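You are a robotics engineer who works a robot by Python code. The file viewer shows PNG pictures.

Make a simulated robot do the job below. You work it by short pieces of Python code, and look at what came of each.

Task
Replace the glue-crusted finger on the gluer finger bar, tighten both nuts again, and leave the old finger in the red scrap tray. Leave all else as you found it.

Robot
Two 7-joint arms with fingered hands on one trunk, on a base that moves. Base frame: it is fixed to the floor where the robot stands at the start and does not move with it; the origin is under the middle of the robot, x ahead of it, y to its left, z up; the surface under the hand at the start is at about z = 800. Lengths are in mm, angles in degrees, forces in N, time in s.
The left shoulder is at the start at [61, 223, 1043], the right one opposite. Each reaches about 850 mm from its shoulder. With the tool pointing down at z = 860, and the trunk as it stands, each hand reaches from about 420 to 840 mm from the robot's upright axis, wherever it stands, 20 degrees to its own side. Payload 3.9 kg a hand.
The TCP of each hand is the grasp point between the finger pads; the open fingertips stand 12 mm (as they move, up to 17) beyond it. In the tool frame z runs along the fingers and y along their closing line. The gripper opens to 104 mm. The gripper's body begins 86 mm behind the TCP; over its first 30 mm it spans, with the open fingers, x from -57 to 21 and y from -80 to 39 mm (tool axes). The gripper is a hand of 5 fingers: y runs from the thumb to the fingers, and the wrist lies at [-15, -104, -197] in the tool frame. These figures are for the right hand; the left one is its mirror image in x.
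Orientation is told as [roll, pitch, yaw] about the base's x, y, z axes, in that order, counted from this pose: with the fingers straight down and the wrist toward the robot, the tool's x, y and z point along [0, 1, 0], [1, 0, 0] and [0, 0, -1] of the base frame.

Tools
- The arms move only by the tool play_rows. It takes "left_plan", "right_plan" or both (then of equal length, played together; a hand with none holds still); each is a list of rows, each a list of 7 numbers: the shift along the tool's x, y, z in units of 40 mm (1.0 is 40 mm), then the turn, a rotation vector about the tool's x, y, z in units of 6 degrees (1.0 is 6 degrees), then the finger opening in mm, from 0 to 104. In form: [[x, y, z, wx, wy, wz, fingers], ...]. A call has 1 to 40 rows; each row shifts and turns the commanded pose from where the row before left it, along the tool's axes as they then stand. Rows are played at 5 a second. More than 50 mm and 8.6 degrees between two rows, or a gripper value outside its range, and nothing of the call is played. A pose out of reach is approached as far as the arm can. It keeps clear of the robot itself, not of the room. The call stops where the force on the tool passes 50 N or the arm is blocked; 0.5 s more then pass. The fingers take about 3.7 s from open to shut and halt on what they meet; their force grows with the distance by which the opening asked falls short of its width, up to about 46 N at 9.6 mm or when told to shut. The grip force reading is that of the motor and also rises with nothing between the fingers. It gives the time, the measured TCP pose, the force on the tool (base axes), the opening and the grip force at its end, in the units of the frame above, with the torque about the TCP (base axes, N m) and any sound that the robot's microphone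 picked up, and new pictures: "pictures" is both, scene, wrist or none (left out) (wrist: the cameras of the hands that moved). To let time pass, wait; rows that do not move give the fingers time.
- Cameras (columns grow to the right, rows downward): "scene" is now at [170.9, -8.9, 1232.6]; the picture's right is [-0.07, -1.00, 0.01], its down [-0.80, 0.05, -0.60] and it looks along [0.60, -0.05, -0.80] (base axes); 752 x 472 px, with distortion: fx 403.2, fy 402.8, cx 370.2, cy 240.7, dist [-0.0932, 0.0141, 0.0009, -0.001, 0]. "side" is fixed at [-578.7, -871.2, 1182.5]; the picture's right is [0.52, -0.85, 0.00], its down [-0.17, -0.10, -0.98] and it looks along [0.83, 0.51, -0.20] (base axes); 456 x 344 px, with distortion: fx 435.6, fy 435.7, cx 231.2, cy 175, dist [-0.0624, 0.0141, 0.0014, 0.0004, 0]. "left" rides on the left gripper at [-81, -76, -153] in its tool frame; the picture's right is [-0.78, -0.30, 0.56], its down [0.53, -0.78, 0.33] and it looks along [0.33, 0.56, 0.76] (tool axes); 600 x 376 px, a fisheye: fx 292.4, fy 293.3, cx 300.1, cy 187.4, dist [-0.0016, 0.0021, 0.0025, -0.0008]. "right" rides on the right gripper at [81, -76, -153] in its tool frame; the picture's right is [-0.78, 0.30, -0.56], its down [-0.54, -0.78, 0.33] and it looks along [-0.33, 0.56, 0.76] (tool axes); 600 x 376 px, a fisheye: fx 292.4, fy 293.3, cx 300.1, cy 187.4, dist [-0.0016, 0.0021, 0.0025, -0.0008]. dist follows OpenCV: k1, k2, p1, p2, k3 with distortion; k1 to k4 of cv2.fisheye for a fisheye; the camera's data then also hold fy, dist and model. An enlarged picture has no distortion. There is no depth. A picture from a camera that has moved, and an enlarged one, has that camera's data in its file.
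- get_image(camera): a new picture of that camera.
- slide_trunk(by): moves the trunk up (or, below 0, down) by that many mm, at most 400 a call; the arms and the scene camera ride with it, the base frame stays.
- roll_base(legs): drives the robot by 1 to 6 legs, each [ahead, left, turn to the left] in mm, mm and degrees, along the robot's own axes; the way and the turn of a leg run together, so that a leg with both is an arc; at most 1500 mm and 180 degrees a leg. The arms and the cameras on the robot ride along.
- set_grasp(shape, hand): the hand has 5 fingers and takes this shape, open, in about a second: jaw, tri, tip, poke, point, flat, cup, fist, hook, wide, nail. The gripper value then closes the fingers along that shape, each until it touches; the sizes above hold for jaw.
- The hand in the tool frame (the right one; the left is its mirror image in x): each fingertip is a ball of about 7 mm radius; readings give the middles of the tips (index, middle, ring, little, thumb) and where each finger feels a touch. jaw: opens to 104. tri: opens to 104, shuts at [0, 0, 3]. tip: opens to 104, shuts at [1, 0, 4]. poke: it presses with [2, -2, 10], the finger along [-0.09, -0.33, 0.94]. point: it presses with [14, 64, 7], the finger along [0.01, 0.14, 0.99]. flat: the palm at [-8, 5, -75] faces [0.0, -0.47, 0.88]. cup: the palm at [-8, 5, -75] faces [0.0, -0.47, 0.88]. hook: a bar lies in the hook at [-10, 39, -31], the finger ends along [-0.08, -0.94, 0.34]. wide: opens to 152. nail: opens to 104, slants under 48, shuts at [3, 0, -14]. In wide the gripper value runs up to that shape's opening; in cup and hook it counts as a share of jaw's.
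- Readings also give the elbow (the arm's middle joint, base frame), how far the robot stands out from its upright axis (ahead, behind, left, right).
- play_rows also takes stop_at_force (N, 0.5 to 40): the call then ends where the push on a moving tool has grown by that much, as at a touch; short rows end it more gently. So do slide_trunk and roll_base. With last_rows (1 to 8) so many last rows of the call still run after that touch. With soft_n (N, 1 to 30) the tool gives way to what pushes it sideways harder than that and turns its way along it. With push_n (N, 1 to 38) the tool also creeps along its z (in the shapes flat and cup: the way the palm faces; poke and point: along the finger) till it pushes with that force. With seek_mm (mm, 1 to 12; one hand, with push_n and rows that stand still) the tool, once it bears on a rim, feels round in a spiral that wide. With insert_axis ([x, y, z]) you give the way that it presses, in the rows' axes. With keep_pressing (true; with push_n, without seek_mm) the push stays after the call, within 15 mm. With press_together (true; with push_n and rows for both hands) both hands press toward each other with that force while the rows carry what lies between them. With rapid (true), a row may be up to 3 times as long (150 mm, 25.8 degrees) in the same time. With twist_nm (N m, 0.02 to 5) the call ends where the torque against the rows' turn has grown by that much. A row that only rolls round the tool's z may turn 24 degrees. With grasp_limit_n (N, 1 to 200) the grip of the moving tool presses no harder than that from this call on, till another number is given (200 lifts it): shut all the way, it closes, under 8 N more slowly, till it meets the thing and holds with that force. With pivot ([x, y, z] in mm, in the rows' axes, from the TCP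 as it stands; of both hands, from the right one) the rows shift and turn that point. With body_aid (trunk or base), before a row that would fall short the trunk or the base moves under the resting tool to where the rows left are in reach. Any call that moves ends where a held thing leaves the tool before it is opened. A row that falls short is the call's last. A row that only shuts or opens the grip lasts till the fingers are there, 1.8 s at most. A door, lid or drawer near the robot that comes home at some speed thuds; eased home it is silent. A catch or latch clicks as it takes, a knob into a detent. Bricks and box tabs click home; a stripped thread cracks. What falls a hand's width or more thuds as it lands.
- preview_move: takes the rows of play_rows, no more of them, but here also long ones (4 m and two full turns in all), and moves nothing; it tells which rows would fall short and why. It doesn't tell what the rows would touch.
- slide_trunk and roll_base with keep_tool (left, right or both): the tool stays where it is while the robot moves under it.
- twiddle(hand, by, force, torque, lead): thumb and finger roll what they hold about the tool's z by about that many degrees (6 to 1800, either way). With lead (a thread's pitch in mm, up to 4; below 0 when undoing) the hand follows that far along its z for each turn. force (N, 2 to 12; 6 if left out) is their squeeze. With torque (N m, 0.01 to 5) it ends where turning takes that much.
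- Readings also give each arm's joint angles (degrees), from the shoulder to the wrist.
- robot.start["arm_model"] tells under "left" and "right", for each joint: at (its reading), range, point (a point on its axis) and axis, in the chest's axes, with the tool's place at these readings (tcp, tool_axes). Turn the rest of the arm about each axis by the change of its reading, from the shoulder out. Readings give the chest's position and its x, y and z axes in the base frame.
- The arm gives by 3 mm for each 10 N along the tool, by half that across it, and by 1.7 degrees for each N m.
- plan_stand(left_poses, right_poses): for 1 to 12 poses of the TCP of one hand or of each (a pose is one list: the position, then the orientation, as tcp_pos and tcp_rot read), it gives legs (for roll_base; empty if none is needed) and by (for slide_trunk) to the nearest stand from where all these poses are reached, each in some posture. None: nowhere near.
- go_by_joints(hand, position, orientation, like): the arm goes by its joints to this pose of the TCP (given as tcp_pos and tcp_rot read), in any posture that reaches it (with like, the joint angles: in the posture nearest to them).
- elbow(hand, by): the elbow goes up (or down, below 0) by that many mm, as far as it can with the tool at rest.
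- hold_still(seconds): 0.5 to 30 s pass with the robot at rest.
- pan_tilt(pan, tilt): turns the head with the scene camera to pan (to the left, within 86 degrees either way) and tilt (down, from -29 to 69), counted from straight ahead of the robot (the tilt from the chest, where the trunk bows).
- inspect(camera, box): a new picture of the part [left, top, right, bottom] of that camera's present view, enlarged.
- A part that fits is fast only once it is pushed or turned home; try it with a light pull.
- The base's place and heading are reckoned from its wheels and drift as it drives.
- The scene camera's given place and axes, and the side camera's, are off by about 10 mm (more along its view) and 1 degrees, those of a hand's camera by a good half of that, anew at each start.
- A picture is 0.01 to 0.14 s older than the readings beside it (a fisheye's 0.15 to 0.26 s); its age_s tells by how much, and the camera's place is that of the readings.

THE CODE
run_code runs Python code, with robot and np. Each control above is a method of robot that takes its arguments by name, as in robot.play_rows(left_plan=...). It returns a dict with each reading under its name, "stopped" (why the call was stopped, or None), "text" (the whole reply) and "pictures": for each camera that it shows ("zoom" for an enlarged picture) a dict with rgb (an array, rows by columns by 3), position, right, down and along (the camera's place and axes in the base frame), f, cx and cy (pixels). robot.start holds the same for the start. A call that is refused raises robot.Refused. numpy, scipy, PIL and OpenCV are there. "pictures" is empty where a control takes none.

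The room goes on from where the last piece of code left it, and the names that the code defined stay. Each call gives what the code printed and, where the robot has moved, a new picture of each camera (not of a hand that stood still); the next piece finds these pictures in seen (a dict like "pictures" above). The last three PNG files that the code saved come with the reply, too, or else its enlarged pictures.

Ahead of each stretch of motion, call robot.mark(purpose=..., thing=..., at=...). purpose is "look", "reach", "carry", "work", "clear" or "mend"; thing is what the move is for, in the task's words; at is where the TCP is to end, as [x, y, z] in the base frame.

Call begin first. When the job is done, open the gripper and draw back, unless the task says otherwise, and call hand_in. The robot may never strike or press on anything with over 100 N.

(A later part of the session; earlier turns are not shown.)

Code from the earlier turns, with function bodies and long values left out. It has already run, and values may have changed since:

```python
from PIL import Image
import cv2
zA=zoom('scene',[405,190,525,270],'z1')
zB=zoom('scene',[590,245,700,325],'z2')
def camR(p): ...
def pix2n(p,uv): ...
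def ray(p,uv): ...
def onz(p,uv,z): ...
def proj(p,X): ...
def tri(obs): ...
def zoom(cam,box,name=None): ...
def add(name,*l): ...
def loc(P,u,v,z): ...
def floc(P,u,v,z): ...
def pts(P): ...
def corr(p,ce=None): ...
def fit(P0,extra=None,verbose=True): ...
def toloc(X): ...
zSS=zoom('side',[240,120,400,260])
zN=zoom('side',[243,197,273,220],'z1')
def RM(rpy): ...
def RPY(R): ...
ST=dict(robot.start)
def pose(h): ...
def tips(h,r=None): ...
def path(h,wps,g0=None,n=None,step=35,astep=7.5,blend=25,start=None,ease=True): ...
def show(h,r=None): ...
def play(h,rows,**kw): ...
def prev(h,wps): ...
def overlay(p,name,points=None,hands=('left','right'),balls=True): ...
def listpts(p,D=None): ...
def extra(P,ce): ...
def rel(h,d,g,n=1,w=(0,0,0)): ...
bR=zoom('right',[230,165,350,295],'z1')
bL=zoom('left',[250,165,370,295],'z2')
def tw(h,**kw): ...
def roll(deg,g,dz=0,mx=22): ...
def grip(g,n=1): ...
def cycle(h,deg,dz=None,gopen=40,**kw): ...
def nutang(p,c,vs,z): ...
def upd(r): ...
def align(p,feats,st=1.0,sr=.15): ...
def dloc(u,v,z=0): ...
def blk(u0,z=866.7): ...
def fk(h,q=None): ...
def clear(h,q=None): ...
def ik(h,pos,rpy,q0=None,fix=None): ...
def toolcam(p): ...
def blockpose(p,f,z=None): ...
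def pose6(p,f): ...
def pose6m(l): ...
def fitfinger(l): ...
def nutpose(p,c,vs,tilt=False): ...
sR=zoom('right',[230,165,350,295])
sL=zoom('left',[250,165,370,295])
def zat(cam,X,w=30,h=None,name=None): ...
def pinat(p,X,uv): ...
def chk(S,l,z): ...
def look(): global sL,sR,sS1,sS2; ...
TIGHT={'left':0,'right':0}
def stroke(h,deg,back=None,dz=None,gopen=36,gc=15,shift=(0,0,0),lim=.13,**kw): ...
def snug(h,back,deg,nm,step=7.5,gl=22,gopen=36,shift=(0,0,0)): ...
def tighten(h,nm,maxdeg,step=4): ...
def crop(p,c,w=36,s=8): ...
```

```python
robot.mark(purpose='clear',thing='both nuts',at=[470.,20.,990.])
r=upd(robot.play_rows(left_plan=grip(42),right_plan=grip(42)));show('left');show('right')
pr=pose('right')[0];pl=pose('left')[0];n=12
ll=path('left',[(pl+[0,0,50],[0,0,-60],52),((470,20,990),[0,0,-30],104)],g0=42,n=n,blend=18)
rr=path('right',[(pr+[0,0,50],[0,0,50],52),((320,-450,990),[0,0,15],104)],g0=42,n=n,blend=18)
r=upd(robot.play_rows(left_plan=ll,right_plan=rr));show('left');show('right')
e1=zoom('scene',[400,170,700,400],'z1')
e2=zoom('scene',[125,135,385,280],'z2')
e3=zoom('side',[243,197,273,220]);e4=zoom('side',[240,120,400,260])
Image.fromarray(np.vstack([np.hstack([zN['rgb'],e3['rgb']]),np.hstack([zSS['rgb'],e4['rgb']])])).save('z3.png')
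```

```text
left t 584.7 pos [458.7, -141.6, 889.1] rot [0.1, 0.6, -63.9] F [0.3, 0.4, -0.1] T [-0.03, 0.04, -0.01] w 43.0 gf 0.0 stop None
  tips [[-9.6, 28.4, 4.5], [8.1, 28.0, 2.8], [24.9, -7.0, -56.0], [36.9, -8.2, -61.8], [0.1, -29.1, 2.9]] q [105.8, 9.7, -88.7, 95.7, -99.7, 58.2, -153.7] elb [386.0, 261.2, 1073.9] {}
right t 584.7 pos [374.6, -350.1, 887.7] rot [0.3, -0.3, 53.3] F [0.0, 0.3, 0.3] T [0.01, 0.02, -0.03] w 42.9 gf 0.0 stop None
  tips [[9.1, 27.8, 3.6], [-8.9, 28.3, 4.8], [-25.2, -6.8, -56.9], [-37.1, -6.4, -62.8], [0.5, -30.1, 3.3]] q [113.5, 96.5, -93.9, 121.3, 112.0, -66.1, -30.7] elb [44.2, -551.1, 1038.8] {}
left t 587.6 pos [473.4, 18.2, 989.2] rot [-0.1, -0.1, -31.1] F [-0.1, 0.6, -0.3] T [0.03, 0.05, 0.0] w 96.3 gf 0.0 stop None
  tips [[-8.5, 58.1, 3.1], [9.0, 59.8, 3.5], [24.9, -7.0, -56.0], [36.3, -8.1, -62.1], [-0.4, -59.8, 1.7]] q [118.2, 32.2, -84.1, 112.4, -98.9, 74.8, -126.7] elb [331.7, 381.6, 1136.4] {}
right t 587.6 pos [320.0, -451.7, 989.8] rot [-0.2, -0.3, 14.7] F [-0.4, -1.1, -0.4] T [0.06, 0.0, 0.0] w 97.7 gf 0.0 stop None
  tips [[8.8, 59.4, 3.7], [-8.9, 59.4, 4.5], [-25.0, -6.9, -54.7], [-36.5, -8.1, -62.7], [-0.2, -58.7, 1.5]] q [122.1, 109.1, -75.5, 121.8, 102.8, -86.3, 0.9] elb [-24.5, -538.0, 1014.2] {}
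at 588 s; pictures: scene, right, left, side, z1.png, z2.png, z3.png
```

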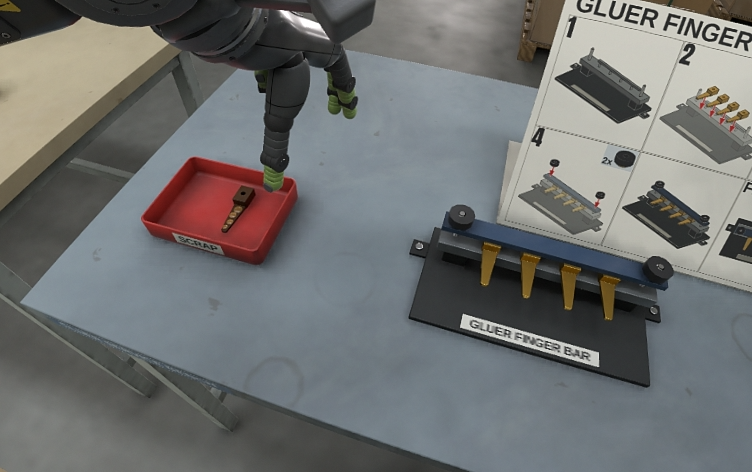

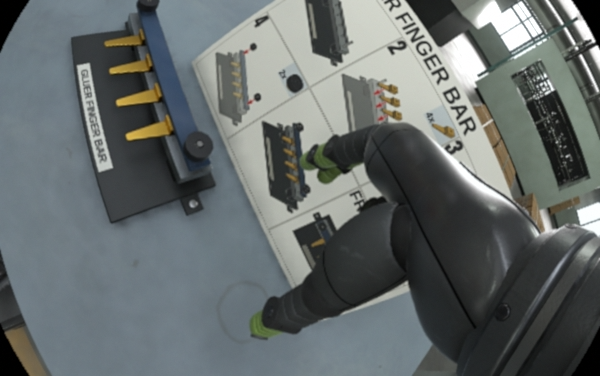

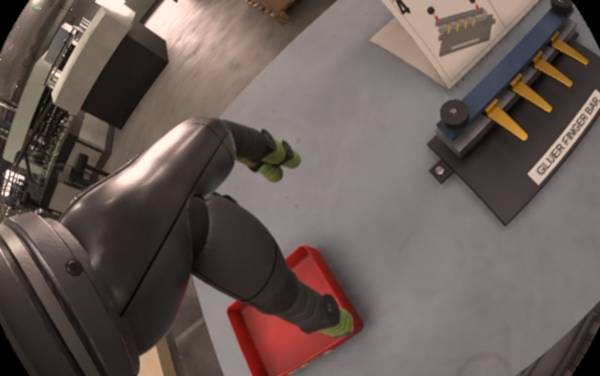

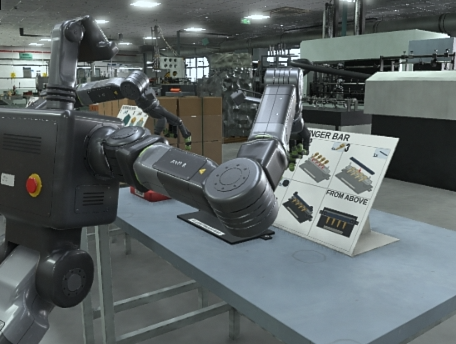

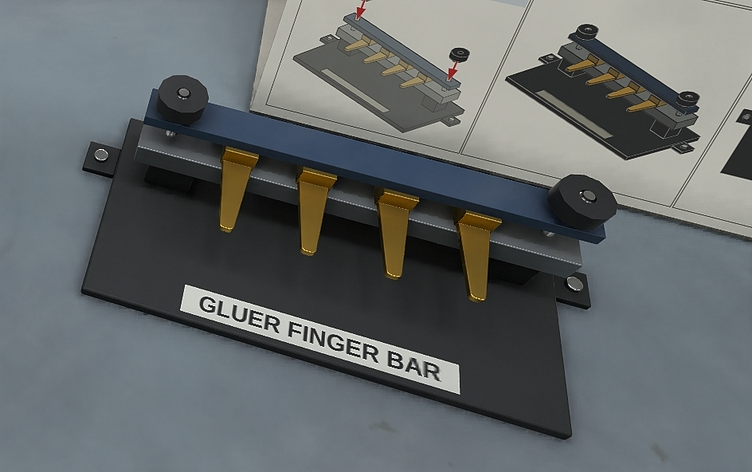

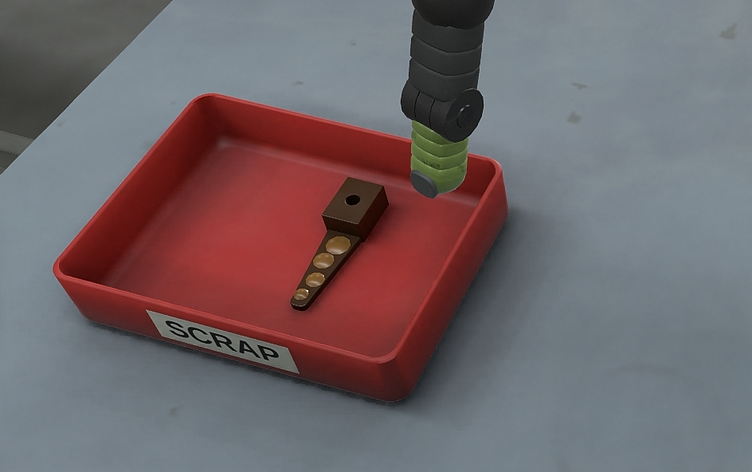

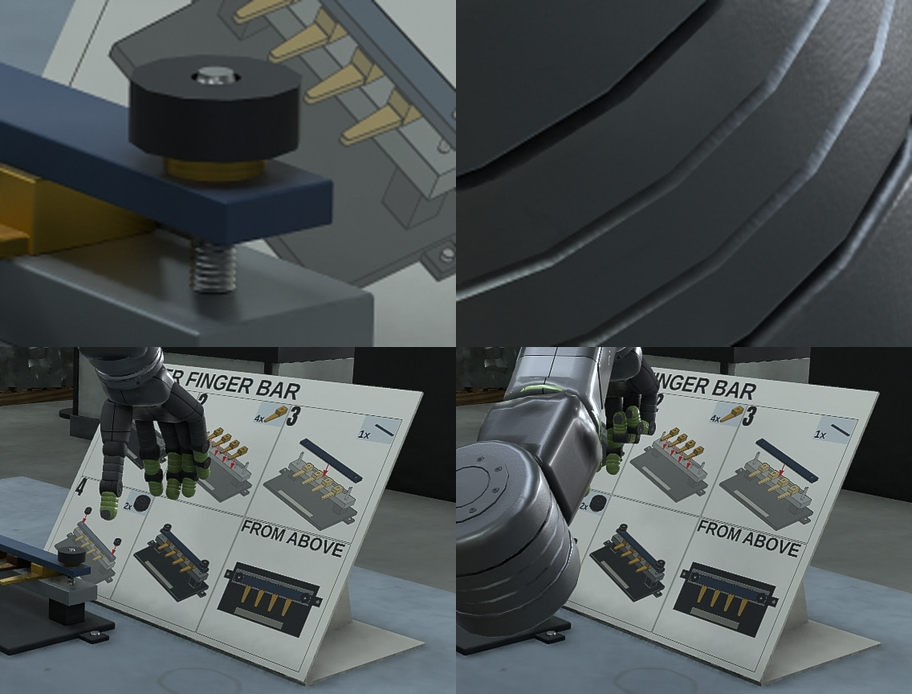

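```python
a=zoom('scene',[405,190,525,270]);b=zoom('scene',[590,245,700,325])
Image.fromarray(np.vstack([np.hstack([zA['rgb'][40:340,180:600],a['rgb'][40:340,180:600]]),np.hstack([zB['rgb'][20:320,160:580],b['rgb'][20:320,160:580]])])).resize((1260,900),Image.BICUBIC).save('z1.png')
```

```text
at 590 s; pictures: z1.png
```

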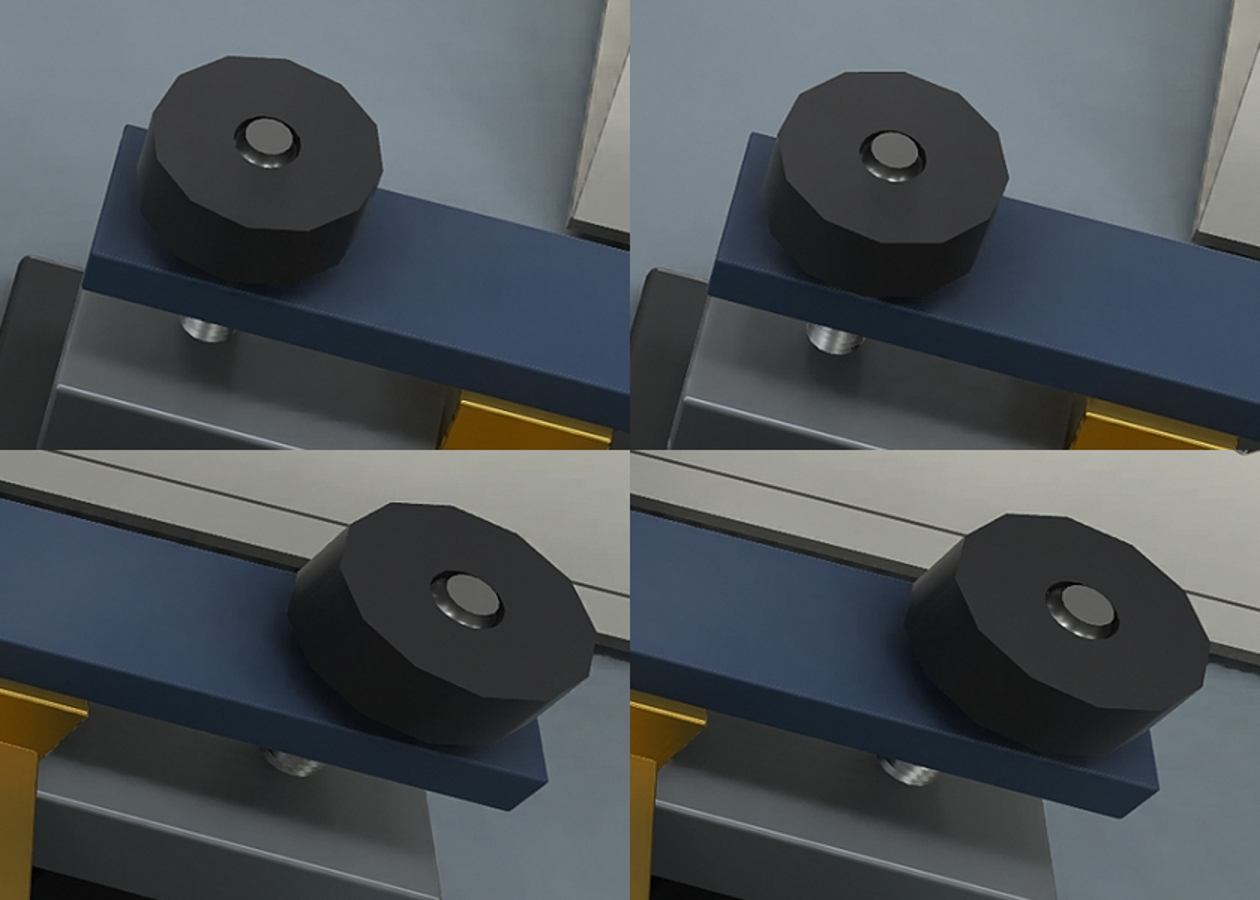

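Request:
hand_in()

```text
Handed in.
```

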